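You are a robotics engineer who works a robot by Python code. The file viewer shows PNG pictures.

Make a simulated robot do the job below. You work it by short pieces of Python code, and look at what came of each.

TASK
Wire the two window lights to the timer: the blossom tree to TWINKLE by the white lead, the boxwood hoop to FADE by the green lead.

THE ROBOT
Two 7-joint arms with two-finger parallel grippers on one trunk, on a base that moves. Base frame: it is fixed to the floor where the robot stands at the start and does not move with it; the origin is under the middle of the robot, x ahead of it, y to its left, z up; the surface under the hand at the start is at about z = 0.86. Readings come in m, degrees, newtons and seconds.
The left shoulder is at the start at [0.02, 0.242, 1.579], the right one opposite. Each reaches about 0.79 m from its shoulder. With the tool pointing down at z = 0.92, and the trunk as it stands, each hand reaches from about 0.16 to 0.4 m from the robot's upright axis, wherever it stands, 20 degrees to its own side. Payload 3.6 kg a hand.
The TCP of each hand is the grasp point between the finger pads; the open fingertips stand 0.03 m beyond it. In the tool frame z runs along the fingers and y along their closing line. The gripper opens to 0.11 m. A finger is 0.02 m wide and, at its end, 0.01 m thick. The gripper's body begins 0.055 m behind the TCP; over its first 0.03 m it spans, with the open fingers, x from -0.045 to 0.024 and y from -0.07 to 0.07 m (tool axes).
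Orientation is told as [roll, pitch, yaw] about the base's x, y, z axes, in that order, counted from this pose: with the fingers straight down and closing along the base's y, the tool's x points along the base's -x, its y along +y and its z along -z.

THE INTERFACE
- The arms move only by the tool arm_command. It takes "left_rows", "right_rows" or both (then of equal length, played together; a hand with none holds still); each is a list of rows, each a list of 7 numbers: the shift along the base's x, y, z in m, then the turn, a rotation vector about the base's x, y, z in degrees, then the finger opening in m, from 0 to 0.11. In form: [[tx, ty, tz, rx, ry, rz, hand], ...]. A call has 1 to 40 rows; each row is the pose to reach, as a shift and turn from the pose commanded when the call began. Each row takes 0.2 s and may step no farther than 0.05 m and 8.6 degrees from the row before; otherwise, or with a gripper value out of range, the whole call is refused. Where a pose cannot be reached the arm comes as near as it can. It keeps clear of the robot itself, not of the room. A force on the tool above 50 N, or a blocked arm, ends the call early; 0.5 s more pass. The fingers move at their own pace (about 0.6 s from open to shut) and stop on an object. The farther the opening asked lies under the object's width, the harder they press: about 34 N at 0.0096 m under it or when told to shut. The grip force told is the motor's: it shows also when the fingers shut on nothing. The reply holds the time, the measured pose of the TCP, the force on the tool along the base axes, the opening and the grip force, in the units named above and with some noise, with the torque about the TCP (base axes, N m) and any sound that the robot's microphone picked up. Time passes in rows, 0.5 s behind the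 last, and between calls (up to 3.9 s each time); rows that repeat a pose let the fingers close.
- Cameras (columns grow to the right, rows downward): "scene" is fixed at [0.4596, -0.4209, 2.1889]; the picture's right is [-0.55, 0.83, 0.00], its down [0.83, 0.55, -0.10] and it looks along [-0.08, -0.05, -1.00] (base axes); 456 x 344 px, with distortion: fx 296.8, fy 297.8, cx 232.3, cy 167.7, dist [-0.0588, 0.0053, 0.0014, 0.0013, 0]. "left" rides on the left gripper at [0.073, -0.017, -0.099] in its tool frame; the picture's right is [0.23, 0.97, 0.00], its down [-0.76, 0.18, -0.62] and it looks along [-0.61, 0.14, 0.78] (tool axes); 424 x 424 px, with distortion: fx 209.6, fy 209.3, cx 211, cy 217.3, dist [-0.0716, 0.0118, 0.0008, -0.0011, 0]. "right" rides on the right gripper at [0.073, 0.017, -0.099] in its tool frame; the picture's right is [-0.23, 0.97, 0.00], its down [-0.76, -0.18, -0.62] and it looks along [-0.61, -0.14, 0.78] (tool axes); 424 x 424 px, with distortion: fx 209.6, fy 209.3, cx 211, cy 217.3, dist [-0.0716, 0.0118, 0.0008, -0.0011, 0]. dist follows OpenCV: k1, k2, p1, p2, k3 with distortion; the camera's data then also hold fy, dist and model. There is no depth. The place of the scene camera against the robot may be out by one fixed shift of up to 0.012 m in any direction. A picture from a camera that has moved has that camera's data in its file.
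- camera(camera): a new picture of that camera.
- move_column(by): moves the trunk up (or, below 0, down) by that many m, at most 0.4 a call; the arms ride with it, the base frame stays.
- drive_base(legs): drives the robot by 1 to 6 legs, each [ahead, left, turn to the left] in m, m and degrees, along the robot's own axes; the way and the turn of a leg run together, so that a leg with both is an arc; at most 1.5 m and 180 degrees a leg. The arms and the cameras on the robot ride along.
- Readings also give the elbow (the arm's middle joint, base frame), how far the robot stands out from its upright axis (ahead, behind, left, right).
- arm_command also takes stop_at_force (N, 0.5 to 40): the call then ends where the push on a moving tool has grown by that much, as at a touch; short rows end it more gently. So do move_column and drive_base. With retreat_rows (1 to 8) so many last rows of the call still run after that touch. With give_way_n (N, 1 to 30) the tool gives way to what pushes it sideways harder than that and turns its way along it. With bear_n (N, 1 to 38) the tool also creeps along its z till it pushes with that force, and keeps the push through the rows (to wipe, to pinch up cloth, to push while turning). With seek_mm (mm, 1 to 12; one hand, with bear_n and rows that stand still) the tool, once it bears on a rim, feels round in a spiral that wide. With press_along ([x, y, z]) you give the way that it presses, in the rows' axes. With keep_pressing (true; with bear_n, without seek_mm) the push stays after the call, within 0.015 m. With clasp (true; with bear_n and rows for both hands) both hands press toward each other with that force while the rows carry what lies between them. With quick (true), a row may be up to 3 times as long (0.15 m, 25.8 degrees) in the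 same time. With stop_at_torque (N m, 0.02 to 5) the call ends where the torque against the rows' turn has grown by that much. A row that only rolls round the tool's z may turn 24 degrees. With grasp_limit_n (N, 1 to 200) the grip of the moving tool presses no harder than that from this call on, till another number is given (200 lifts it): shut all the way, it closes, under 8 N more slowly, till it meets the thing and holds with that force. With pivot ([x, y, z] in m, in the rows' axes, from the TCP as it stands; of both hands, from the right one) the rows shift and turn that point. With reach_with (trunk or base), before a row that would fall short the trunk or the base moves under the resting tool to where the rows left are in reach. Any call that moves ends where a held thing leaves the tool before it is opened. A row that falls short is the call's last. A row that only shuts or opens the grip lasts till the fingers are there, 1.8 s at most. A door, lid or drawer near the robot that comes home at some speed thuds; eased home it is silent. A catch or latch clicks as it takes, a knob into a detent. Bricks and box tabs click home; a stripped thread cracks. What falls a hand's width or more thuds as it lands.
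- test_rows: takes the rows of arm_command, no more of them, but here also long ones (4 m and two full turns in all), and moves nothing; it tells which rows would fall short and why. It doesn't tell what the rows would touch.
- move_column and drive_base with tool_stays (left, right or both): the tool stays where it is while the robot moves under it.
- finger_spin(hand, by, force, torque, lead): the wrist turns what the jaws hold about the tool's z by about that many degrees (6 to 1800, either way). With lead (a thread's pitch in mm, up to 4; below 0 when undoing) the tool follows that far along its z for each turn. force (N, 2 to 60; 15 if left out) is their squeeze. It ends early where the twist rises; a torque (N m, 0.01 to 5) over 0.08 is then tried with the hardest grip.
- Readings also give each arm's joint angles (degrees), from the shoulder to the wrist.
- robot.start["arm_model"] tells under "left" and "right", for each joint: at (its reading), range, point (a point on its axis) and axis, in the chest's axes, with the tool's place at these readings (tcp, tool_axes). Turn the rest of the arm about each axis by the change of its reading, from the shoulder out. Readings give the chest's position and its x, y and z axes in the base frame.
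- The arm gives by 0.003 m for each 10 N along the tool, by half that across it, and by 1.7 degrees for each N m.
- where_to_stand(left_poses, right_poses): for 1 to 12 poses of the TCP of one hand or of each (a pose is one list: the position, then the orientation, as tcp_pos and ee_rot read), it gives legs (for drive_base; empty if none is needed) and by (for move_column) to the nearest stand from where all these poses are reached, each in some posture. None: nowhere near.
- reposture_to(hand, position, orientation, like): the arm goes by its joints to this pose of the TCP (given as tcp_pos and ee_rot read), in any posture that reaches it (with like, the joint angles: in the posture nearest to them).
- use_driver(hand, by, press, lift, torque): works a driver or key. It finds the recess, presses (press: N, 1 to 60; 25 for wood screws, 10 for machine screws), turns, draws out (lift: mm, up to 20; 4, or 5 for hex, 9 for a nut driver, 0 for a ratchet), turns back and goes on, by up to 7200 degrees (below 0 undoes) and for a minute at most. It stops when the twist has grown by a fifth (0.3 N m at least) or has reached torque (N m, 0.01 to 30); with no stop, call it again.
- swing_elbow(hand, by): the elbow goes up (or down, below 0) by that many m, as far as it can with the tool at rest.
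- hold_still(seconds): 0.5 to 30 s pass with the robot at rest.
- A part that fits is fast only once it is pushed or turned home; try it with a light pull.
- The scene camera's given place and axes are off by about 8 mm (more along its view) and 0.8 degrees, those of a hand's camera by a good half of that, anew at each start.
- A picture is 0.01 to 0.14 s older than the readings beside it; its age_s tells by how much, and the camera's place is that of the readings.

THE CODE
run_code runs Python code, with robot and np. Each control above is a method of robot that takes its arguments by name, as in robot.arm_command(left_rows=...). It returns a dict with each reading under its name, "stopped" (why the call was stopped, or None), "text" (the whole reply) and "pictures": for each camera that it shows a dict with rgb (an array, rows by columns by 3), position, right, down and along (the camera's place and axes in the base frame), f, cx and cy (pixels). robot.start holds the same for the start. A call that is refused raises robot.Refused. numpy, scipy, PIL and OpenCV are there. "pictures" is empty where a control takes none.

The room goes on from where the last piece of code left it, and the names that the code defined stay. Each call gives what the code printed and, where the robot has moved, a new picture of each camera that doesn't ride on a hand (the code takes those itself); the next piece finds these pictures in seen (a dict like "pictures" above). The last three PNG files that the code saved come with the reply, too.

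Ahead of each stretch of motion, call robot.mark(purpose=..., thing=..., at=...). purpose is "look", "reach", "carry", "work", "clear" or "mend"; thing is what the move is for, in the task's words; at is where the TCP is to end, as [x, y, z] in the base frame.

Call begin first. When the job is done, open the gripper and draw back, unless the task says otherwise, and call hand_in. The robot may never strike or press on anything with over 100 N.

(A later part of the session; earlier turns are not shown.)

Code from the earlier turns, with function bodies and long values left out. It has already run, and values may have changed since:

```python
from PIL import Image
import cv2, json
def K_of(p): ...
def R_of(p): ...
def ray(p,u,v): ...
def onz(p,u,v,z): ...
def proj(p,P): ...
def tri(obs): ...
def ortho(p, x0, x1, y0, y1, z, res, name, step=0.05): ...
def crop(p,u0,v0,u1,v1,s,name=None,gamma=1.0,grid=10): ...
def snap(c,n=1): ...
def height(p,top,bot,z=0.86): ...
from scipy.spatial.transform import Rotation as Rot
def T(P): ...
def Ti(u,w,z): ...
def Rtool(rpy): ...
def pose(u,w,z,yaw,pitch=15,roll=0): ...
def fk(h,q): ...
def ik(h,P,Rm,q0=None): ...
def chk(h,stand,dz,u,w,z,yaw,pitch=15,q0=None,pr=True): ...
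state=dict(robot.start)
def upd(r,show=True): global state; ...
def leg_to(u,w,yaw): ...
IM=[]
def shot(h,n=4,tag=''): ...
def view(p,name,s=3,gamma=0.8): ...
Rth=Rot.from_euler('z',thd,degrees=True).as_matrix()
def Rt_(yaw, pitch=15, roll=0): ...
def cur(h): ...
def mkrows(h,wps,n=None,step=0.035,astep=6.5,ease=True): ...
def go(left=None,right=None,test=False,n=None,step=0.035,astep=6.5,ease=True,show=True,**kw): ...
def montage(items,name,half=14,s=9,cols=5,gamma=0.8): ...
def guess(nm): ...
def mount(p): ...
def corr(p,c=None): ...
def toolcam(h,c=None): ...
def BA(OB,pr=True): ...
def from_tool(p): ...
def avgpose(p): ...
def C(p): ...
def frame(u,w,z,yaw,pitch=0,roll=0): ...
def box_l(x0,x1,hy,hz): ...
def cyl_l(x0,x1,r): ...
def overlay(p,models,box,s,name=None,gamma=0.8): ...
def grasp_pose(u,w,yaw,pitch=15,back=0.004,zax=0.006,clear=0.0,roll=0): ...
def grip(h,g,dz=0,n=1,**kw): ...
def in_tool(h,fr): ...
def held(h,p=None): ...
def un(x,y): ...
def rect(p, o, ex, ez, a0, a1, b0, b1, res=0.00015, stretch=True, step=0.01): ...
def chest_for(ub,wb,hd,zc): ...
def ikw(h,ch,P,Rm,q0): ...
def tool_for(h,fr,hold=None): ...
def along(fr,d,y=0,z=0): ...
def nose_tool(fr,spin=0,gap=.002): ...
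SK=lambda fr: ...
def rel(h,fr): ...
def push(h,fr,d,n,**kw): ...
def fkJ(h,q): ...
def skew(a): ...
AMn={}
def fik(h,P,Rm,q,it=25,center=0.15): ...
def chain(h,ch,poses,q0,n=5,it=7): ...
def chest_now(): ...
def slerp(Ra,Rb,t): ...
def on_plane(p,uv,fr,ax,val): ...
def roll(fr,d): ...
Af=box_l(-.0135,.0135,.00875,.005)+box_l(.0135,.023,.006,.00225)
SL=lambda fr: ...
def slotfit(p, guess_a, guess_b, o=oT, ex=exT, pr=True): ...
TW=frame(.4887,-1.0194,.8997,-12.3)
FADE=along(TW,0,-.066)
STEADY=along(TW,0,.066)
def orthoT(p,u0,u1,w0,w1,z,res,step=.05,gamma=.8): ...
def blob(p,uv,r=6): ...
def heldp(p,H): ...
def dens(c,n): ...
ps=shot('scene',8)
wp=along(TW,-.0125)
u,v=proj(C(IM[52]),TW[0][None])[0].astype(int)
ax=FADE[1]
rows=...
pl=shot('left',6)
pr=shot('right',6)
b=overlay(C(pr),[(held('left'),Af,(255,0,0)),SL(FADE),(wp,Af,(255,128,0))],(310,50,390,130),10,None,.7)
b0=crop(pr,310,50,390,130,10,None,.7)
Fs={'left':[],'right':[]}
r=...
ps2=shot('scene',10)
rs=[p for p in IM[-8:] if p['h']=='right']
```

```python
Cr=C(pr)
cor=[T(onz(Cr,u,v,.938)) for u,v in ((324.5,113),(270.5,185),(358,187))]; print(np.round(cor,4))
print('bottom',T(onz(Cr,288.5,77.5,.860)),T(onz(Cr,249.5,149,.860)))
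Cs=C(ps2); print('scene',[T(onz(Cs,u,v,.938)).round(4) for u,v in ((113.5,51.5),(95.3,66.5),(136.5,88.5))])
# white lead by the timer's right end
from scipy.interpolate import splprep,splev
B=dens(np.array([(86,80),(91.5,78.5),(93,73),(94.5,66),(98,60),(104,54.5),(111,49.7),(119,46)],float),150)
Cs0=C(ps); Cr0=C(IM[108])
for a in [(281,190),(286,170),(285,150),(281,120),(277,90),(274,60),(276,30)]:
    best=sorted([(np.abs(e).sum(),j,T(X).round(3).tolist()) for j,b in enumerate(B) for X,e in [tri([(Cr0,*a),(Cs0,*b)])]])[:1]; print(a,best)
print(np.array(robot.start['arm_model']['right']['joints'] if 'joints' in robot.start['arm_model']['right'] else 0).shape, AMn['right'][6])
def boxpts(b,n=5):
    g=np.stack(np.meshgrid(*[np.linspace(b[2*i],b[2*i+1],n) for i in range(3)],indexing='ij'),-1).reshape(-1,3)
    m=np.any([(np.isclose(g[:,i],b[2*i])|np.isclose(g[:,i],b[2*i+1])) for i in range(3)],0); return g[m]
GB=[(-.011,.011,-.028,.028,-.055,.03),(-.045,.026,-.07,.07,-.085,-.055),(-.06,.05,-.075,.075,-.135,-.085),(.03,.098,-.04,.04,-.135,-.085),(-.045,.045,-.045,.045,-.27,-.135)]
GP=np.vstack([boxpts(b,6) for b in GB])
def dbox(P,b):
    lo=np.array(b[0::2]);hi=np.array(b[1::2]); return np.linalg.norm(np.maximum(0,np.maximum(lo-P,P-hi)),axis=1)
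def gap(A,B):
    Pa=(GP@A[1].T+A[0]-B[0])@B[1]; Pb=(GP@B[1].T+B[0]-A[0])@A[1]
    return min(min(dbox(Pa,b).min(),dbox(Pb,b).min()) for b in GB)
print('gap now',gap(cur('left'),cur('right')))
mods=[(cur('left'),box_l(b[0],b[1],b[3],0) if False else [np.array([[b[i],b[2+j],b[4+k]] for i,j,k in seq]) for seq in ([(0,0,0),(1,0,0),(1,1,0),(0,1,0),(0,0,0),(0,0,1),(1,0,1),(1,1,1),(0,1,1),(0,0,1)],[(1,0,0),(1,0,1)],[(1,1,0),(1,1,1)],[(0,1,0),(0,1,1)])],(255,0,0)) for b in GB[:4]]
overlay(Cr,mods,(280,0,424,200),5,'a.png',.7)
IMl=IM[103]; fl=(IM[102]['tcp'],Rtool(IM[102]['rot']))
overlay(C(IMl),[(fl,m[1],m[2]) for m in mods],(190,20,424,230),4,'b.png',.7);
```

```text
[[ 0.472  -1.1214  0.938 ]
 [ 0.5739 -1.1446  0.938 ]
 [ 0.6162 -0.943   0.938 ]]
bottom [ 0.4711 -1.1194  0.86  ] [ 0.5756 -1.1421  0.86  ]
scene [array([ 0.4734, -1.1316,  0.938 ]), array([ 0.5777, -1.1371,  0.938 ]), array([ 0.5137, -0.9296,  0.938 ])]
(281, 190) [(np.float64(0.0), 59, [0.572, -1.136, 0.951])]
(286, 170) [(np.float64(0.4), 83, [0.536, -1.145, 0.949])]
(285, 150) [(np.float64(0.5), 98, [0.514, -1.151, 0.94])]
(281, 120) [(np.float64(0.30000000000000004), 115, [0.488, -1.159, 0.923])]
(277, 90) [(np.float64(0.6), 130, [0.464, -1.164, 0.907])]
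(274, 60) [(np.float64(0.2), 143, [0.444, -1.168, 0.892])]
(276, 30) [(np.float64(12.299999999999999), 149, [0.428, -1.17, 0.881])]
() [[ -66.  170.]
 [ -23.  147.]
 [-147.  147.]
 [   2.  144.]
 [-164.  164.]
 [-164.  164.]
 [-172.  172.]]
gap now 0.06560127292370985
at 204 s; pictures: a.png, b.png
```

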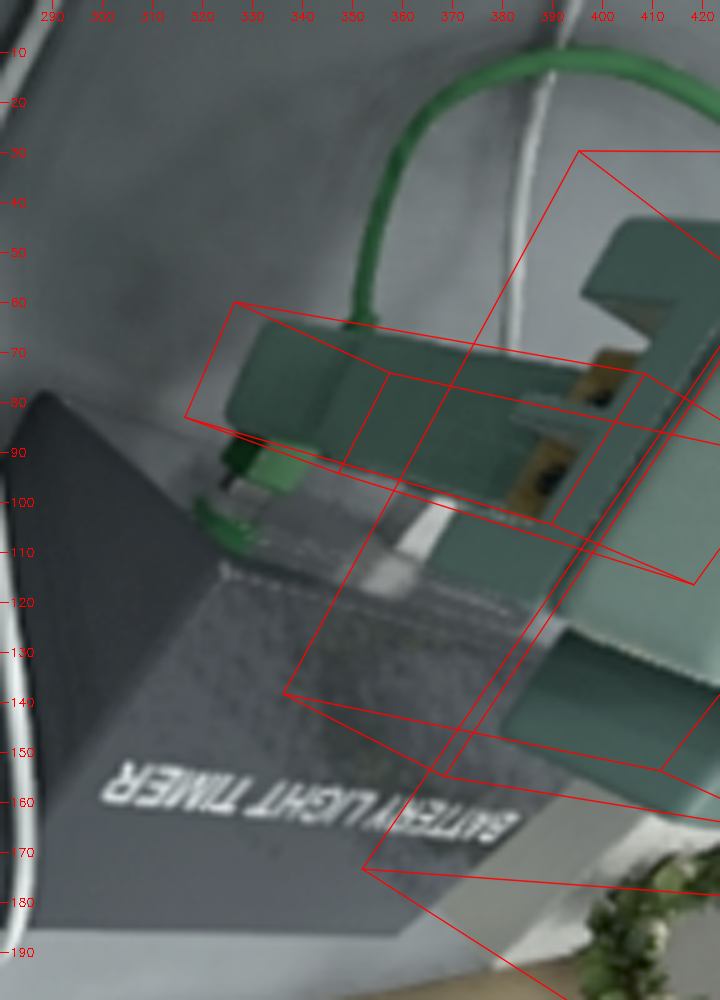

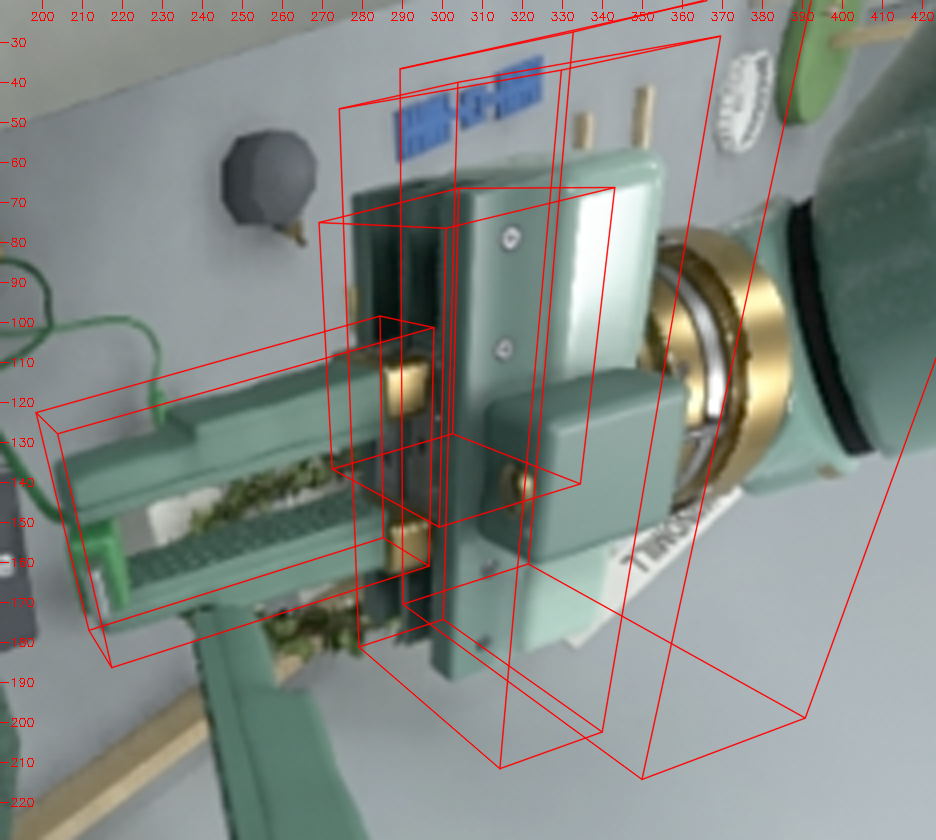

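```python
ch=chest_now(); q0=state['right_joint angles']; Lf=cur('left')
WL=np.array([Ti(*p) for p in [(.61,-1.125,.93),(.59,-1.13,.945),(.572,-1.136,.951),(.554,-1.14,.951),(.536,-1.145,.949),(.514,-1.151,.94),(.488,-1.159,.923),(.464,-1.164,.907)]])
# tree branch tips, from two views
def clr(A,pts): 
    P=(pts-A[0])@A[1]; return min(dbox(P,b).min() for b in GB[1:]), dbox(P,(-.01,.01,-.02,.02,-.055,.03)).min()
res=[]
for tip in ((.546,-1.107),(.556,-1.10)):
  for yaw in (30,45,60,75,90):
    for pit in (10,20,30,40):
      for rl in (-15,0,15,30):
        Rm=Rt_(yaw,pit,rl); Pt=Ti(*tip,.942)-.03*Rm[:,2]
        g=gap((Pt,Rm),Lf)
        if g<.018: continue
        pts=np.array([T(p) for p in GP@Rm.T+Pt]); umax=pts[:,0].max()
        c=chain('right',ch,[(Pt,Rm)],q0,6)[0]
        tilt=np.degrees(np.arccos(-Rm[2,2]))
        res.append((tip,yaw,pit,rl,round(g,3),round(umax,3),round(tilt),np.round(clr((Pt,Rm),WL),3).tolist(),c))
for x in res:
    if x[-1][0]<.6: print(x)
print(len(res))
```

```text
((0.546, -1.107), 45, 10, 30, np.float64(0.028), np.float64(0.675), 31, [0.058, 0.004], (0.0, 13, [43, -10, 2, 62, 143, 147, 91], [0.31, -1.23, 1.1]))
((0.546, -1.107), 60, 10, 30, np.float64(0.037), np.float64(0.707), 31, [0.057, 0.008], (0.0, 15, [50, -8, -3, 49, 144, 148, 77], [0.33, -1.23, 1.12]))
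((0.546, -1.107), 60, 20, 30, np.float64(0.027), np.float64(0.678), 36, [0.056, 0.006], (0.0, 14, [43, -9, 5, 61, 146, 147, 77], [0.31, -1.23, 1.1]))
((0.546, -1.107), 75, 10, 15, np.float64(0.019), np.float64(0.667), 18, [0.064, 0.012], (0.0, 16, [45, -7, -14, 63, 143, 147, 69], [0.32, -1.24, 1.1]))
((0.546, -1.107), 75, 10, 30, np.float64(0.046), np.float64(0.728), 31, [0.057, 0.008], (0.0, 13, [59, -10, -5, 33, 145, 144, 66], [0.36, -1.23, 1.16]))
((0.546, -1.107), 75, 20, 30, np.float64(0.04), np.float64(0.712), 36, [0.055, 0.004], (0.0, 15, [52, -8, 0, 45, 146, 147, 64], [0.34, -1.24, 1.13]))
((0.546, -1.107), 75, 30, 30, np.float64(0.032), np.float64(0.691), 41, [0.053, 0.004], (0.0, 14, [46, -9, 8, 54, 148, 147, 63], [0.32, -1.24, 1.11]))
((0.546, -1.107), 75, 40, 30, np.float64(0.025), np.float64(0.673), 48, [0.053, 0.003], (0.0, 12, [42, -11, 17, 59, 150, 145, 61], [0.3, -1.23, 1.09]))
((0.546, -1.107), 90, 10, 15, np.float64(0.022), np.float64(0.668), 18, [0.065, 0.016], (0.0, 17, [49, -6, -19, 57, 145, 147, 56], [0.33, -1.24, 1.12]))
((0.546, -1.107), 90, 20, 15, np.float64(0.027), np.float64(0.666), 25, [0.061, 0.012], (0.0, 16, [46, -7, -9, 60, 147, 146, 53], [0.32, -1.24, 1.1]))
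((0.546, -1.107), 90, 20, 30, np.float64(0.054), np.float64(0.734), 36, [0.054, 0.01], (0.0, 13, [65, -10, 2, 20, 147, 136, 55], [0.37, -1.23, 1.19]))
((0.546, -1.107), 90, 30, 15, np.float64(0.027), np.float64(0.663), 33, [0.057, 0.008], (0.0, 15, [43, -8, 0, 62, 149, 145, 49], [0.31, -1.24, 1.09]))
((0.546, -1.107), 90, 30, 30, np.float64(0.049), np.float64(0.726), 41, [0.052, 0.005], (0.0, 15, [58, -8, 7, 31, 147, 143, 51], [0.36, -1.24, 1.16]))
((0.546, -1.107), 90, 40, 15, np.float64(0.026), np.float64(0.661), 42, [0.055, 0.004], (0.0, 13, [41, -10, 10, 62, 151, 144, 45], [0.3, -1.23, 1.09]))
((0.546, -1.107), 90, 40, 30, np.float64(0.046), np.float64(0.714), 48, [0.05, 0.0], (0.0, 15, [54, -8, 15, 37, 149, 144, 48], [0.34, -1.25, 1.14]))
((0.556, -1.1), 45, 10, 30, np.float64(0.036), np.float64(0.685), 31, [0.057, 0.007], (0.0, 11, [46, -12, 5, 58, 142, 143, 92], [0.32, -1.22, 1.11]))
((0.556, -1.1), 45, 20, 30, np.float64(0.018), np.float64(0.664), 36, [0.055, 0.007], (0.0, 9, [39, -14, 10, 69, 145, 139, 92], [0.29, -1.21, 1.08]))
((0.556, -1.1), 60, 10, 15, np.float64(0.018), np.float64(0.673), 18, [0.064, 0.013], (0.0, 13, [43, -10, -8, 66, 141, 142, 84], [0.31, -1.22, 1.1]))
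((0.556, -1.1), 60, 10, 30, np.float64(0.045), np.float64(0.717), 31, [0.058, 0.009], (0.0, 12, [54, -11, 2, 43, 143, 143, 79], [0.34, -1.22, 1.14]))
((0.556, -1.1), 60, 20, 30, np.float64(0.036), np.float64(0.688), 36, [0.055, 0.005], (0.0, 12, [46, -11, 7, 56, 145, 143, 78], [0.32, -1.22, 1.11]))
((0.556, -1.1), 60, 30, 30, np.float64(0.024), np.float64(0.672), 41, [0.053, 0.003], (0.0, 10, [41, -13, 14, 65, 148, 140, 78], [0.3, -1.22, 1.09]))
((0.556, -1.1), 75, 10, 15, np.float64(0.027), np.float64(0.677), 18, [0.065, 0.018], (0.0, 14, [47, -9, -12, 58, 143, 143, 70], [0.32, -1.23, 1.11]))
((0.556, -1.1), 75, 10, 30, np.float64(0.054), np.float64(0.738), 31, [0.059, 0.015], (0.0, 11, [68, -12, 6, 14, 146, 128, 73], [0.38, -1.22, 1.21]))
((0.556, -1.1), 75, 20, 15, np.float64(0.022), np.float64(0.67), 25, [0.06, 0.014], (0.0, 13, [43, -10, -3, 65, 145, 141, 68], [0.31, -1.22, 1.09]))
((0.556, -1.1), 75, 20, 30, np.float64(0.048), np.float64(0.722), 36, [0.056, 0.012], (0.0, 13, [56, -10, 6, 38, 145, 141, 66], [0.35, -1.23, 1.15]))
((0.556, -1.1), 75, 30, 30, np.float64(0.04), np.float64(0.701), 41, [0.052, 0.006], (0.0, 12, [49, -11, 12, 48, 147, 142, 64], [0.33, -1.23, 1.12]))
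((0.556, -1.1), 75, 40, 30, np.float64(0.032), np.float64(0.683), 48, [0.05, 0.0], (0.0, 11, [45, -12, 20, 55, 150, 142, 62], [0.31, -1.23, 1.1]))
((0.556, -1.1), 90, 10, 15, np.float64(0.03), np.float64(0.678), 18, [0.067, 0.021], (0.0, 14, [52, -9, -15, 51, 144, 143, 57], [0.34, -1.22, 1.13]))
((0.556, -1.1), 90, 20, 15, np.float64(0.035), np.float64(0.676), 25, [0.061, 0.019], (0.0, 14, [48, -9, -6, 55, 146, 143, 54], [0.33, -1.23, 1.12]))
((0.556, -1.1), 90, 30, 15, np.float64(0.035), np.float64(0.673), 33, [0.056, 0.015], (0.0, 13, [46, -10, 3, 57, 148, 142, 50], [0.32, -1.23, 1.11]))
((0.556, -1.1), 90, 40, 15, np.float64(0.035), np.float64(0.671), 42, [0.052, 0.009], (0.0, 12, [44, -11, 12, 58, 151, 141, 46], [0.31, -1.23, 1.1]))
((0.556, -1.1), 90, 40, 30, np.float64(0.053), np.float64(0.724), 48, [0.05, 0.007], (0.0, 14, [59, -9, 21, 27, 148, 136, 51], [0.36, -1.24, 1.16]))
36
at 204 s; pictures: none, as the robot has not moved
```

```python
Image.fromarray(np.hstack([crop(ps2,0,30,110,130,8,None,.7),crop(IM[106],190,160,310,269,int(800/109)+0,None,.7).repeat(1,0)[:800] if False else cv2.resize(crop(IM[106],190,170,310,270,8,None,.7),(960,800))])).save('a.png')
print([(p['id'],p['h']) for p in IM[103:110]])
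```

```text
[(103, 'right'), (104, 'scene'), (105, 'left'), (106, 'right'), (107, 'left'), (108, 'right'), (109, 'scene')]
at 204 s; pictures: a.png
```

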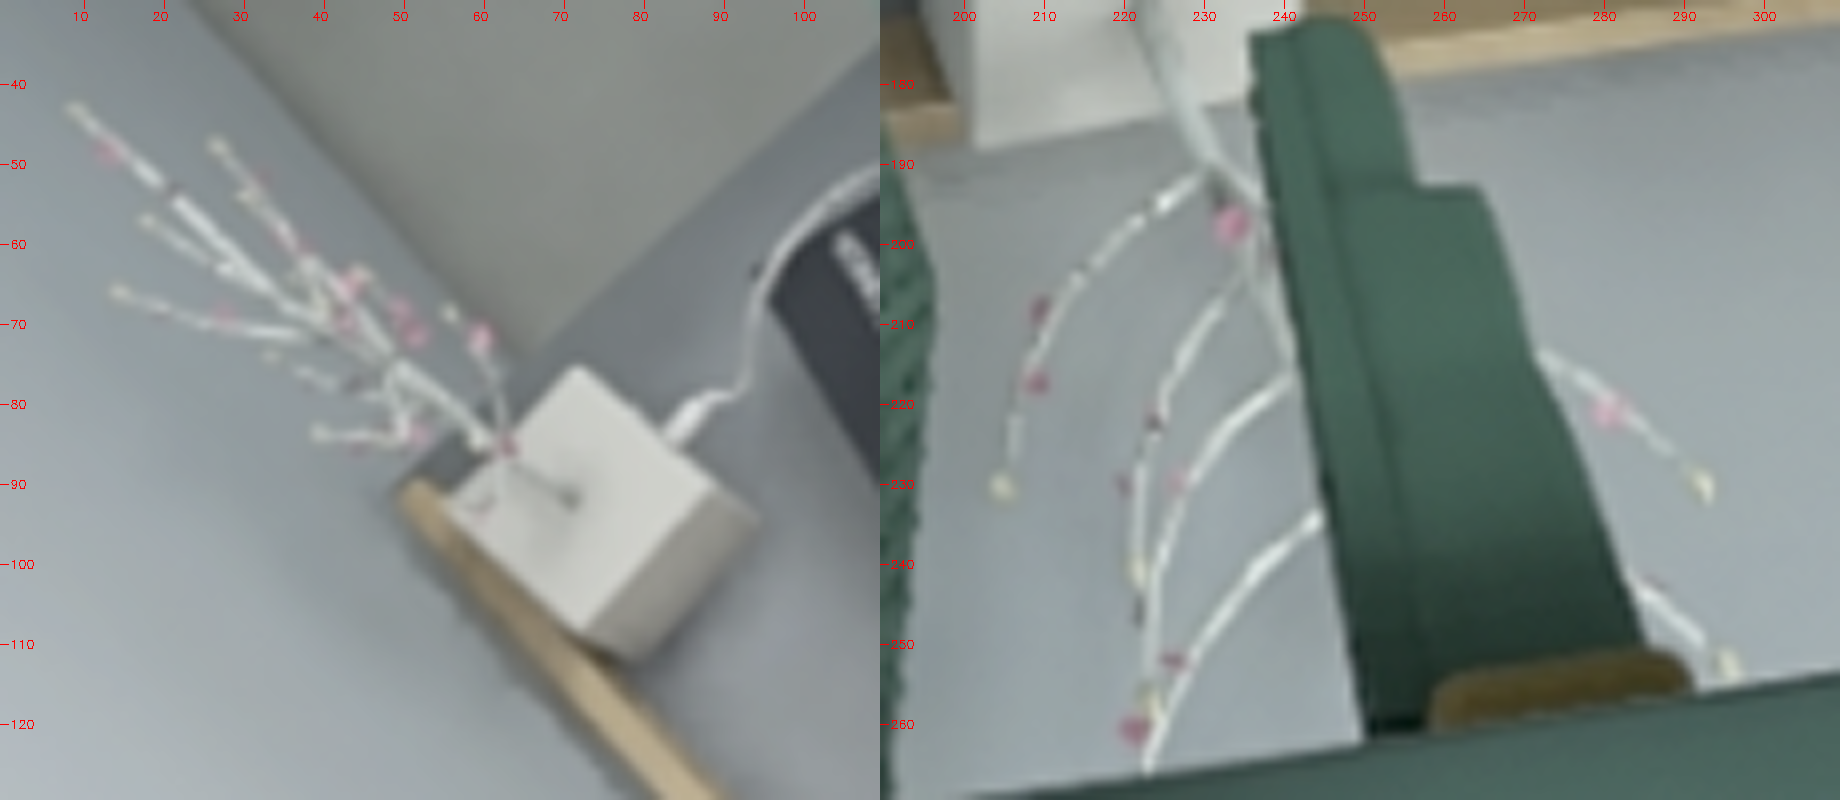

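```python
GB=[(-.011,.011,-.026,.026,-.055,.03),(-.028,.026,-.054,.054,-.118,-.055),(-.047,-.028,-.022,.022,-.115,-.066),(.026,.098,-.04,.04,-.135,-.085),(-.04,.04,-.04,.04,-.27,-.118)]
GP=np.vstack([boxpts(b,7) for b in GB])
def bl(b): return [np.array([[b[i],b[2+j],b[4+k]] for i,j,k in seq]) for seq in ([(0,0,0),(1,0,0),(1,1,0),(0,1,0),(0,0,0),(0,0,1),(1,0,1),(1,1,1),(0,1,1),(0,0,1)],[(1,0,0),(1,0,1)],[(1,1,0),(1,1,1)],[(0,1,0),(0,1,1)])]
a=overlay(Cr,[(cur('left'),bl(b),(255,0,0)) for b in GB[1:3]],(280,0,424,210),4,None,.7)
b=overlay(C(IMl),[(fl,bl(b),(255,0,0)) for b in GB[1:3]+GB[4:]],(190,20,424,230),4,None,.7)
Image.fromarray(np.hstack([a,b])).save('a.png')
Cs=C(ps2); C6=C(IM[106])
st=[(9,43),(26.5,48),(18,57),(14.5,66),(33.5,74),(39,83.5),(56,68.5),(44.5,63.5),(30,54),(39,66),(49,81),(59,84.5)]
for rp in [(204.5,230),(222,241),(223.5,257),(292.5,230),(295.5,253)]:
    o=sorted([(round(float(np.abs(e).sum()),1),s,T(X).round(3).tolist()) for s in st for X,e in [tri([(C6,*rp),(Cs,*s)])]])[:3]; print(rp,o)
print('trunk',T(onz(Cs,71,91.7,.938)),T(onz(C6,222.5,171,.938)))
```

```text
(204.5, 230) [(0.3, (39, 66), [0.734, -1.21, 1.081]), (5.9, (33.5, 74), [0.771, -1.205, 1.066]), (6.5, (39, 83.5), [0.793, -1.19, 1.043])]
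(222, 241) [(1.6, (39, 66), [0.729, -1.184, 1.114]), (4.6, (33.5, 74), [0.764, -1.177, 1.102]), (8.0, (39, 83.5), [0.785, -1.16, 1.082])]
(223.5, 257) [(6.7, (30, 54), [0.713, -1.202, 1.158]), (9.8, (33.5, 74), [0.767, -1.174, 1.126]), (15.6, (39, 66), [0.732, -1.181, 1.135])]
(292.5, 230) [(3.7, (59, 84.5), [0.713, -1.048, 1.136]), (10.3, (56, 68.5), [0.674, -1.083, 1.157]), (21.1, (49, 81), [0.717, -1.062, 1.147])]
(295.5, 253) [(2.1, (49, 81), [0.725, -1.057, 1.177]), (8.0, (56, 68.5), [0.682, -1.079, 1.183]), (14.3, (44.5, 63.5), [0.686, -1.095, 1.196])]
trunk [ 0.7313 -1.1272  0.938 ] [ 0.7242 -1.125   0.938 ]
at 204 s; pictures: a.png
```

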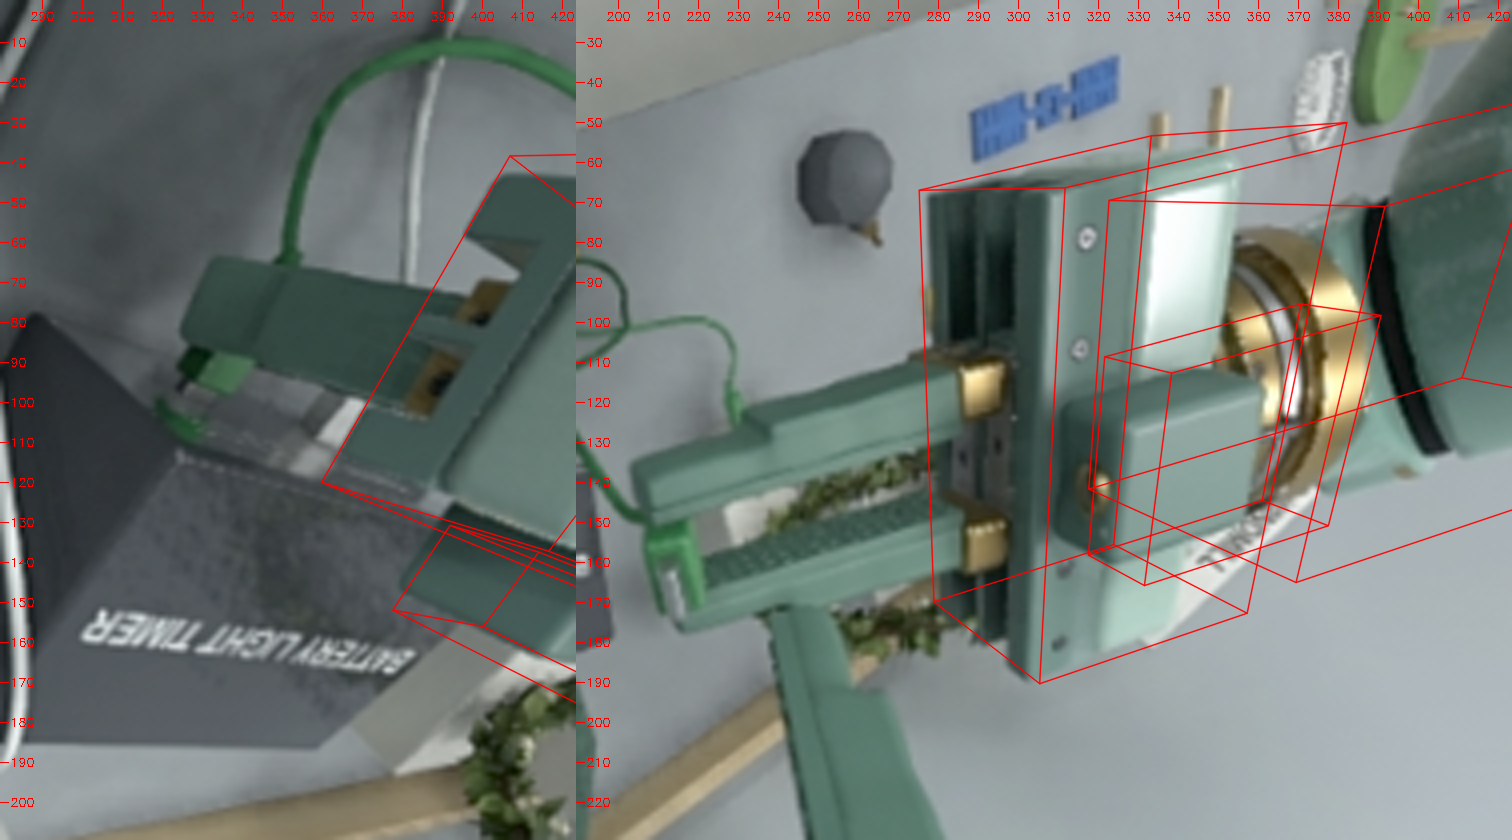

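```python
res=[]
for tip in ((.546,-1.103),(.556,-1.10)):
  for yaw in (30,45,60,75,90):
    for pit in (15,25,35,45):
      for rl in (-10,0,10,20):
        Rm=Rt_(yaw,pit,rl); Pt=Ti(*tip,.943)-.03*Rm[:,2]
        g=gap((Pt,Rm),Lf)
        if g<.025: continue
        pts=(GP@Rm.T+Pt)@Rth; umax=pts[:,0].max()
        if umax>.625: continue
        c=chain('right',ch,[(Pt,Rm)],q0,6)[0]
        tilt=np.degrees(np.arccos(-Rm[2,2]))
        res.append((tip,yaw,pit,rl,round(float(g),3),round(float(umax),3),round(tilt),np.round(clr((Pt,Rm),WL),3).tolist(),c))
for x in res:
    if x[-1][0]<.6: print(x)
```

```text
((0.546, -1.103), 45, 15, 20, 0.033, 0.618, 25, [0.062, 0.009], (0.0, 11, [36, -12, -1, 77, 142, 141, 96], [0.28, -1.22, 1.07]))
((0.546, -1.103), 45, 25, 20, 0.027, 0.596, 32, [0.057, 0.007], (0.0, 9, [30, -14, 4, 85, 148, 133, 97], [0.25, -1.21, 1.05]))
((0.546, -1.103), 60, 15, 10, 0.029, 0.609, 18, [0.066, 0.014], (0.0, 13, [36, -10, -9, 79, 141, 140, 85], [0.28, -1.22, 1.07]))
((0.546, -1.103), 60, 25, 10, 0.028, 0.6, 27, [0.061, 0.011], (0.0, 11, [30, -12, -1, 85, 147, 133, 84], [0.25, -1.21, 1.05]))
((0.546, -1.103), 60, 25, 20, 0.043, 0.619, 32, [0.058, 0.009], (0.0, 11, [35, -12, 4, 76, 147, 140, 80], [0.28, -1.22, 1.07]))
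((0.546, -1.103), 60, 35, 10, 0.027, 0.592, 36, [0.055, 0.007], (0.0, 8, [26, -14, 5, 90, 156, 126, 83], [0.23, -1.21, 1.04]))
((0.546, -1.103), 60, 35, 20, 0.041, 0.602, 40, [0.053, 0.004], (0.0, 9, [31, -14, 10, 82, 154, 134, 80], [0.25, -1.21, 1.06]))
((0.546, -1.103), 75, 15, 10, 0.039, 0.624, 18, [0.065, 0.016], (0.0, 15, [40, -8, -11, 73, 143, 143, 70], [0.29, -1.23, 1.08]))
((0.546, -1.103), 75, 25, 10, 0.039, 0.612, 27, [0.061, 0.014], (0.0, 13, [35, -10, -2, 78, 147, 139, 67], [0.28, -1.23, 1.07]))
((0.546, -1.103), 75, 35, 10, 0.04, 0.605, 36, [0.056, 0.011], (0.0, 10, [32, -13, 7, 80, 152, 136, 64], [0.26, -1.22, 1.06]))
((0.546, -1.103), 75, 45, 10, 0.042, 0.6, 46, [0.05, 0.006], (0.0, 4, [30, -14, 14, 81, 160, 132, 62], [0.25, -1.21, 1.05]))
((0.546, -1.103), 75, 45, 20, 0.056, 0.614, 48, [0.05, 0.004], (0.0, 9, [35, -14, 18, 72, 154, 139, 60], [0.27, -1.21, 1.07]))
((0.546, -1.103), 90, 15, 0, 0.025, 0.6, 15, [0.068, 0.021], (0.0, 16, [36, -7, -14, 80, 144, 139, 59], [0.28, -1.24, 1.07]))
((0.546, -1.103), 90, 25, 0, 0.029, 0.6, 25, [0.062, 0.018], (0.0, 14, [34, -9, -4, 81, 149, 136, 54], [0.27, -1.23, 1.06]))
((0.546, -1.103), 90, 35, -10, 0.026, 0.59, 36, [0.055, 0.017], (0.0, 7, [27, -13, 5, 89, 157, 127, 48], [0.24, -1.21, 1.04]))
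((0.546, -1.103), 90, 35, 0, 0.036, 0.6, 35, [0.056, 0.014], (0.0, 11, [33, -11, 5, 80, 153, 135, 48], [0.26, -1.22, 1.06]))
((0.546, -1.103), 90, 45, 0, 0.046, 0.6, 45, [0.051, 0.01], (0.0, 7, [33, -14, 14, 77, 157, 136, 41], [0.26, -1.21, 1.06]))
((0.556, -1.1), 45, 15, 10, 0.028, 0.608, 18, [0.065, 0.015], (0.0, 11, [34, -12, -6, 81, 140, 134, 101], [0.27, -1.21, 1.07]))
((0.556, -1.1), 45, 25, 20, 0.032, 0.606, 32, [0.056, 0.01], (0.0, 9, [32, -14, 5, 82, 150, 131, 99], [0.26, -1.21, 1.06]))
((0.556, -1.1), 45, 35, 20, 0.026, 0.594, 40, [0.049, 0.005], (0.0, 2, [26, -14, 7, 89, 162, 120, 103], [0.23, -1.21, 1.04]))
((0.556, -1.1), 60, 15, 10, 0.035, 0.619, 18, [0.065, 0.013], (0.0, 12, [38, -11, -7, 75, 141, 138, 85], [0.28, -1.22, 1.08]))
((0.556, -1.1), 60, 25, 10, 0.033, 0.61, 27, [0.06, 0.011], (0.0, 10, [32, -13, 0, 82, 147, 131, 84], [0.26, -1.21, 1.06]))
((0.556, -1.1), 60, 35, 10, 0.032, 0.602, 36, [0.052, 0.01], (0.0, 7, [28, -14, 6, 87, 157, 124, 84], [0.24, -1.21, 1.05]))
((0.556, -1.1), 60, 35, 20, 0.045, 0.612, 40, [0.052, 0.007], (0.0, 9, [33, -14, 11, 79, 155, 131, 82], [0.26, -1.21, 1.06]))
((0.556, -1.1), 75, 15, 0, 0.031, 0.609, 15, [0.068, 0.018], (0.0, 14, [35, -9, -12, 81, 142, 134, 74], [0.27, -1.22, 1.07]))
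((0.556, -1.1), 75, 25, 0, 0.031, 0.605, 25, [0.061, 0.015], (0.0, 11, [31, -12, -3, 84, 148, 129, 71], [0.26, -1.22, 1.06]))
((0.556, -1.1), 75, 25, 10, 0.046, 0.622, 27, [0.06, 0.013], (0.0, 12, [37, -11, 0, 74, 147, 137, 68], [0.28, -1.22, 1.08]))
((0.556, -1.1), 75, 35, 0, 0.031, 0.601, 35, [0.053, 0.012], (0.0, 9, [28, -14, 5, 86, 155, 125, 66], [0.24, -1.21, 1.05]))
((0.556, -1.1), 75, 35, 10, 0.047, 0.615, 36, [0.055, 0.009], (0.0, 10, [34, -13, 8, 77, 152, 134, 64], [0.27, -1.21, 1.07]))
((0.556, -1.1), 75, 45, 10, 0.048, 0.61, 46, [0.048, 0.004], (0.0, 3, [32, -14, 14, 78, 161, 129, 63], [0.26, -1.21, 1.06]))
((0.556, -1.1), 75, 45, 20, 0.062, 0.624, 48, [0.049, 0.001], (0.0, 9, [37, -14, 19, 69, 155, 137, 61], [0.28, -1.21, 1.08]))
((0.556, -1.1), 90, 15, 0, 0.034, 0.61, 15, [0.068, 0.023], (0.0, 15, [38, -8, -13, 76, 144, 137, 59], [0.29, -1.23, 1.08]))
((0.556, -1.1), 90, 25, 0, 0.037, 0.61, 25, [0.061, 0.019], (0.0, 13, [36, -10, -3, 77, 149, 135, 54], [0.28, -1.22, 1.07]))
((0.556, -1.1), 90, 35, -10, 0.029, 0.6, 36, [0.052, 0.017], (0.0, 7, [28, -13, 6, 86, 157, 125, 48], [0.24, -1.21, 1.05]))
((0.556, -1.1), 90, 35, 0, 0.042, 0.61, 35, [0.055, 0.015], (0.0, 11, [35, -12, 6, 76, 153, 134, 48], [0.27, -1.22, 1.07]))
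((0.556, -1.1), 90, 45, 0, 0.05, 0.61, 45, [0.049, 0.01], (0.0, 7, [35, -14, 15, 74, 157, 134, 41], [0.27, -1.21, 1.07]))
at 204 s; pictures: none, as the robot has not moved
```

```python
Rs=Rt_(75,25,10); tipS=Ti(.548,-1.102,.948); Ps=tipS-.03*Rs[:,2]
Rc=cur('right')[1]; Rmid=Rot.from_rotvec(Rot.from_matrix(Rs@Rc.T).as_rotvec()*.85).as_matrix()@Rc
Pm=Ti(.546,-1.128,.985)-.03*Rmid[:,2]
WP=[(Pm,Rmid,0.0),(Ps,Rs,0.0)]
rows=mkrows('right',WP,None,.022,5.5,True); P0,R0_=cur('right')
for x in rows:
    A=(P0+x[:3],Rot.from_rotvec(x[3:6],degrees=True).as_matrix()@R0_)
    pts=(GP@A[1].T+A[0])@Rth
    print(T(A[0]+.03*A[1][:,2]).round(3),round(x[6],3),'gap',round(gap(A,Lf),3),'umax',pts[:,0].max().round(3),'lead',np.round(clr(A,WL),3))
t=go(right=WP,test=True,step=.022,astep=5.5)
```

```text
[ 0.494 -1.248  1.002] 0.027 gap 0.098 umax 0.518 lead [0.179 0.105]
[ 0.5   -1.238  1.002] 0.023 gap 0.091 umax 0.527 lead [0.174 0.097]
[ 0.508 -1.226  1.001] 0.019 gap 0.084 umax 0.539 lead [0.169 0.088]
[ 0.515 -1.213  1.   ] 0.015 gap 0.078 umax 0.551 lead [0.162 0.08 ]
[ 0.522 -1.2    0.999] 0.011 gap 0.072 umax 0.562 lead [0.155 0.071]
[ 0.528 -1.186  0.998] 0.008 gap 0.068 umax 0.573 lead [0.147 0.062]
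[ 0.534 -1.172  0.996] 0.005 gap 0.065 umax 0.583 lead [0.139 0.054]
[ 0.538 -1.159  0.993] 0.002 gap 0.06 umax 0.591 lead [0.131 0.046]
[ 0.542 -1.147  0.99 ] 0.001 gap 0.055 umax 0.598 lead [0.122 0.038]
[ 0.545 -1.135  0.987] 0.0 gap 0.053 umax 0.603 lead [0.114 0.031]
[ 0.546 -1.125  0.983] 0.0 gap 0.052 umax 0.607 lead [0.107 0.025]
[ 0.548 -1.116  0.972] 0.0 gap 0.051 umax 0.61 lead [0.093 0.017]
[ 0.548 -1.108  0.959] 0.0 gap 0.046 umax 0.613 lead [0.077 0.015]
[ 0.548 -1.102  0.948] 0.0 gap 0.042 umax 0.614 lead [0.065 0.015]
14 rows: every row is in reach
at 204 s; pictures: scene
```

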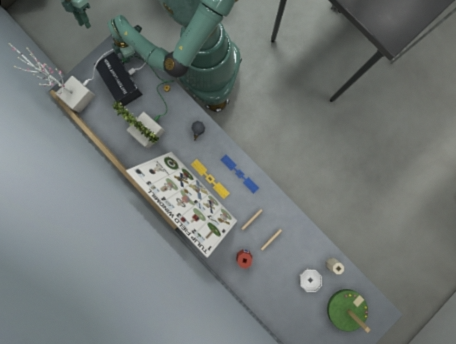

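```python
robot.mark(purpose='reach',thing='timer (to steady it)',at=list(map(float,Ps-[0,0,.004])))
r=go(right=WP,step=.022,astep=5.5)
rel('left',FADE)
P,Rm=cur('right'); print('tip',T(P+.03*Rm[:,2]))
pl=shot('left',4); pr=shot('right',6)
Image.fromarray(np.hstack([crop(pl,0,0,424,424,2,None,.8,50),crop(pr,0,0,424,424,2,None,.8,50)])).save('b.png')
```

```text
t 207.3 stopped: None
  left T [ 0.4488 -1.0803  0.9236] rot [-0.5, -14.6, np.float64(-11.8)] F [-7.7  0.3  0.5] M [0.06, 0.22, -0.02] grip 0.0169 34.5 q [ 61   8 -91  91  74 -97 105] elb [ 0.36 -0.79  1.15]
  right T [ 0.5513 -1.114   0.9777] rot [10.9, -24.7, np.float64(70.5)] F [ 0.1 -0.5 -0.4] M [-0.04, 0.0, 0.02] grip 0.0 26.3 q [ 36 -10  -2  77 147 140  68] elb [ 0.28 -1.23  1.07]
  base [ 0.0458 -1.0382] -0.0 chest [ 0.0698 -1.0388  1.3141] ax [0.0561, -0.0127, 0.9983] out [0.57, 0.326, 0.312, 0.304] travel [-0.427, 0.336]
  extra {"right joints allow a turn about the tool's z of": [40.0, -250.0]}
   plug centre in socket frame mm [-14.7  -1.2   1. ] rpy [-0.1  0.3  0. ] F [-7.6 -1.3  0.5]
tip [ 0.5501 -1.1005  0.9509]
at 207 s; pictures: scene, b.png
```

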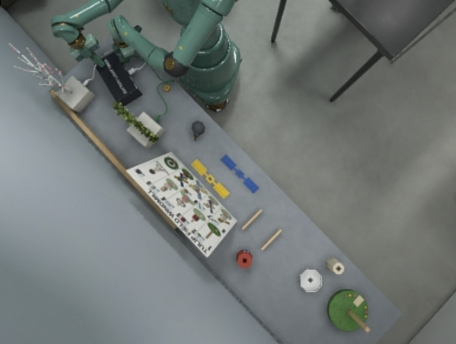

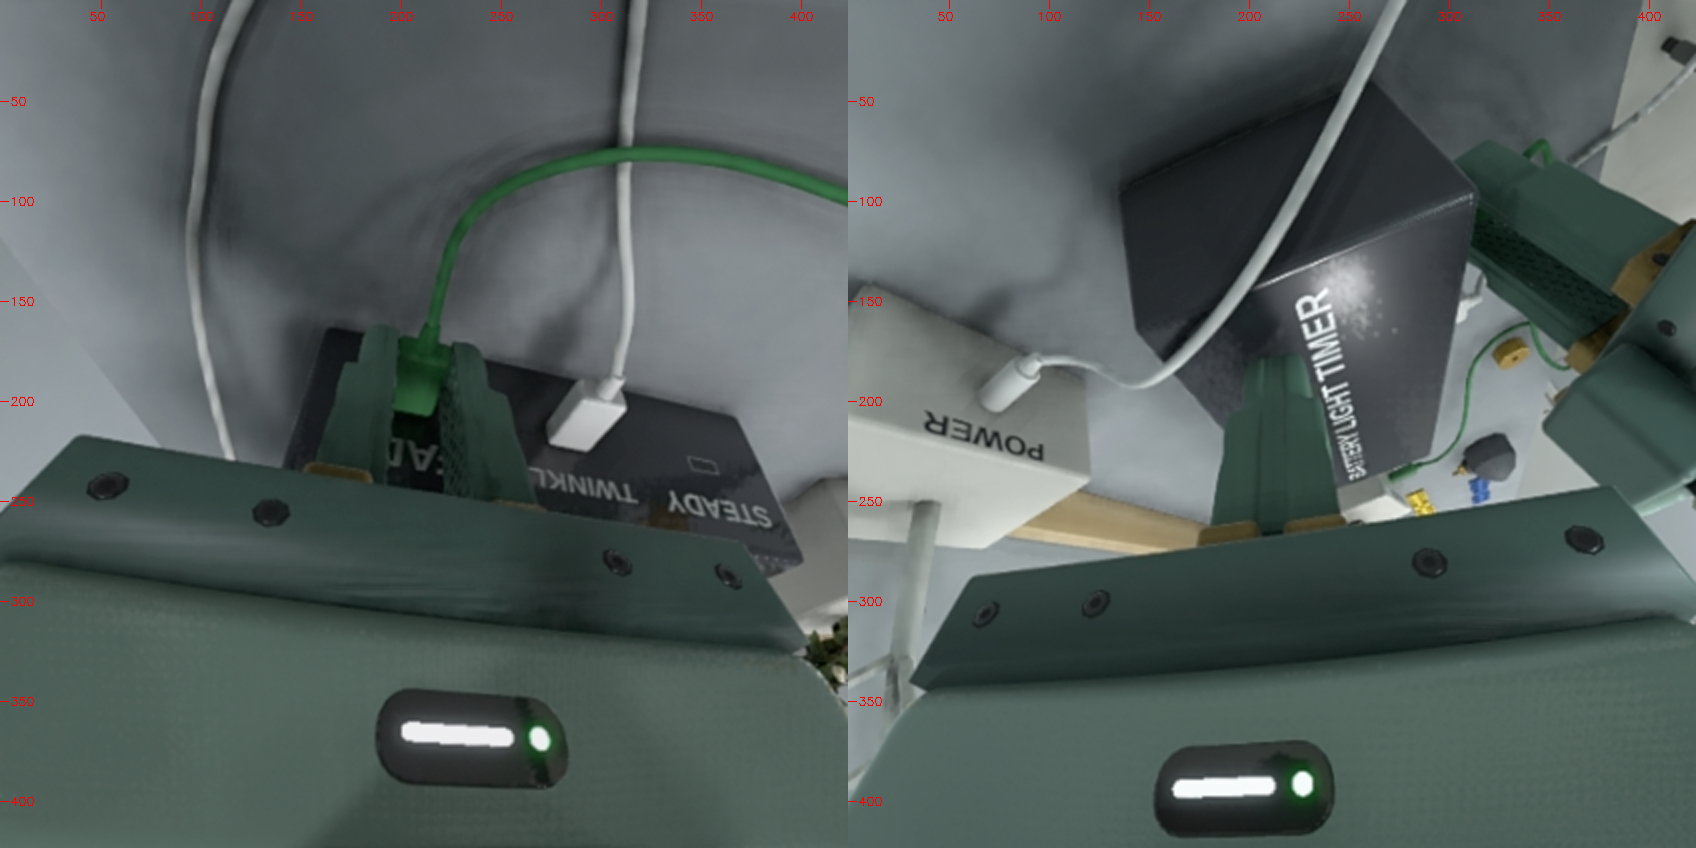

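```python
robot.mark(purpose='work',thing='timer (hold it down)',at=list(map(float,Ps-[0,0,.004])))
r=upd(robot.arm_command(right_rows=[[0,0,0,0,0,0,0]]*6,bear_n=13,press_along=[0,0,-1],keep_pressing=True))
print(r['text'][:600]); rel('left',FADE)
P,Rm=cur('right'); print('tip',T(P+.03*Rm[:,2]))
```

```text
t 208.7 stopped: None
  left T [ 0.449  -1.0804  0.9235] rot [-0.4, -14.8, np.float64(-11.6)] F [-5.6 -0.   0.2] M [0.06, 0.19, -0.05] grip 0.0169 33.9 q [ 61   8 -91  91  73 -97 105] elb [ 0.36 -0.79  1.15]
  right T [ 0.5522 -1.1154  0.9716] rot [10.7, -24.8, np.float64(70.5)] F [-2.4  0.1 12. ] M [0.01, -0.03, -0.02] grip 0.0 26.1 q [ 36 -11  -1  76 147 138  67] elb [ 0.28 -1.22  1.07]
  base [ 0.0458 -1.0382] -0.0 chest [ 0.0677 -1.04    1.3144] ax [0.0554, -0.0125, 0.9984] out [0.57, 0.326, 0.311, 0.304] travel [-0.427, 0.336]
  extra {'left_mean force': [-5.12, 0.72, 0.06], 'right_mean force': [-1.34, -0.25, 10.05], 'right_still pressing with': 13, "right joints allow a turn about the tool's z of": [30.0, -250.0]}
time: 208.7
left_tcp_pos: [0.2027, -1.1523, 0.9235]
left_ee_rot: [-0.4, -14.8, -24.2]
left_wrist_force: [-5.5, 1.2, 0.2]
left_mean force: [-5.12, 0.72, 0.06]
left_moment: [0.06, 0.19, -0.05]
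left_grip_width: 0.0169
left_gripper_force: 33.9
left_joint angles: [61.2, 7.6, -91.3, 91.1, 73.3, -97.2, 104.9]
left_elbow: [0.1767, -0.8451, 1.1475]
right_tcp_pos: [0.2958, -1.2089, 0.9716]
right_ee_rot: [10.7, -24.8, 57.9]
right_wrist_force: [-2.3, 0.6, 12.0]
right_mean force: [-1.34, -0.25, 10.05]
right_still pressing with: 13
right_moment: [0.01, -0.03, -0.02]
right_grip_width: 0.0
right_gripper_force
   plug centre in socket frame mm [-14.5  -1.1   0.9] rpy [0.  0.1 0.3] F [-5.5 -1.2  0.2]
tip [ 0.551  -1.1019  0.9448]
at 209 s; pictures: scene
```

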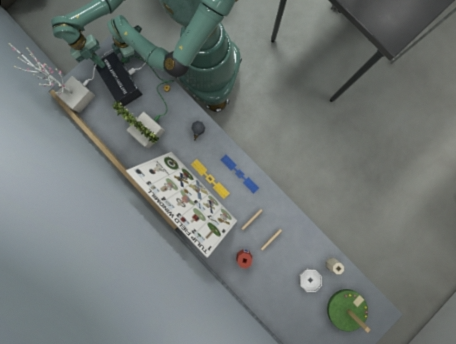

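```python
FADE2=frame(.4775,-1.0855,.9005,-11.5)
robot.mark(purpose='work',thing='flat plug of the green lead into FADE',at=list(map(float,cur('left')[0]+FADE2[1][:,0]*.004)))
r=push('left',FADE2,.009,7,stop_at_force=11); print('heard',r.get('heard'))
pl=shot('left',6); pr=shot('right',6)
Image.fromarray(np.hstack([crop(p_,160,150,320,260,6,None,.55) for p_ in (IM[-4],pl)])).save('a.png')
Image.fromarray(np.hstack([crop(p_,280,50,400,180,7,None,.55) for p_ in (IM[-3],pr)])).save('b.png')
```

```text
t 210.7 stopped: stopped in row 7 (left hand): the force on the tool changed by as much as was asked; the commanded pose now lies on the row's line, as far along as the tool got
  left T [ 0.4527 -1.0804  0.9247] rot [-0.6, -14.5, np.float64(-11.5)] F [-2.1 -0.4  1.2] M [0.0, 0.03, 0.01] grip 0.0169 34.2 q [ 61   7 -91  90  74 -97 104] elb [ 0.36 -0.79  1.15]
  right T [ 0.5527 -1.1149  0.9718] rot [10.7, -25.0, np.float64(70.5)] F [-0.9 -0.6 13.6] M [0.04, -0.09, 0.0] grip 0.0 26.9 q [ 36 -11  -1  76 147 138  67] elb [ 0.28 -1.22  1.07]
  base [ 0.0459 -1.0383] -0.0 chest [ 0.068  -1.04    1.3145] ax [0.0554, -0.0125, 0.9984] out [0.57, 0.326, 0.311, 0.304] travel [-0.427, 0.336]
  extra {'right_still pressing with': 13, "left joints allow a turn about the tool's z of": [280.0, -90.0], 'heard': 'snap', 'stopped in row 7 (left hand)': "the force on the tool changed by as much as was asked; the commanded pose now lies on the row's line, as far along as the tool got"}
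   plug centre in socket frame mm [-14.1   0.8   1.3] rpy [-0.2  0.4 -0.5] F [-2.  -0.8  1.2]
heard snap
at 211 s; pictures: scene, a.png, b.png
```

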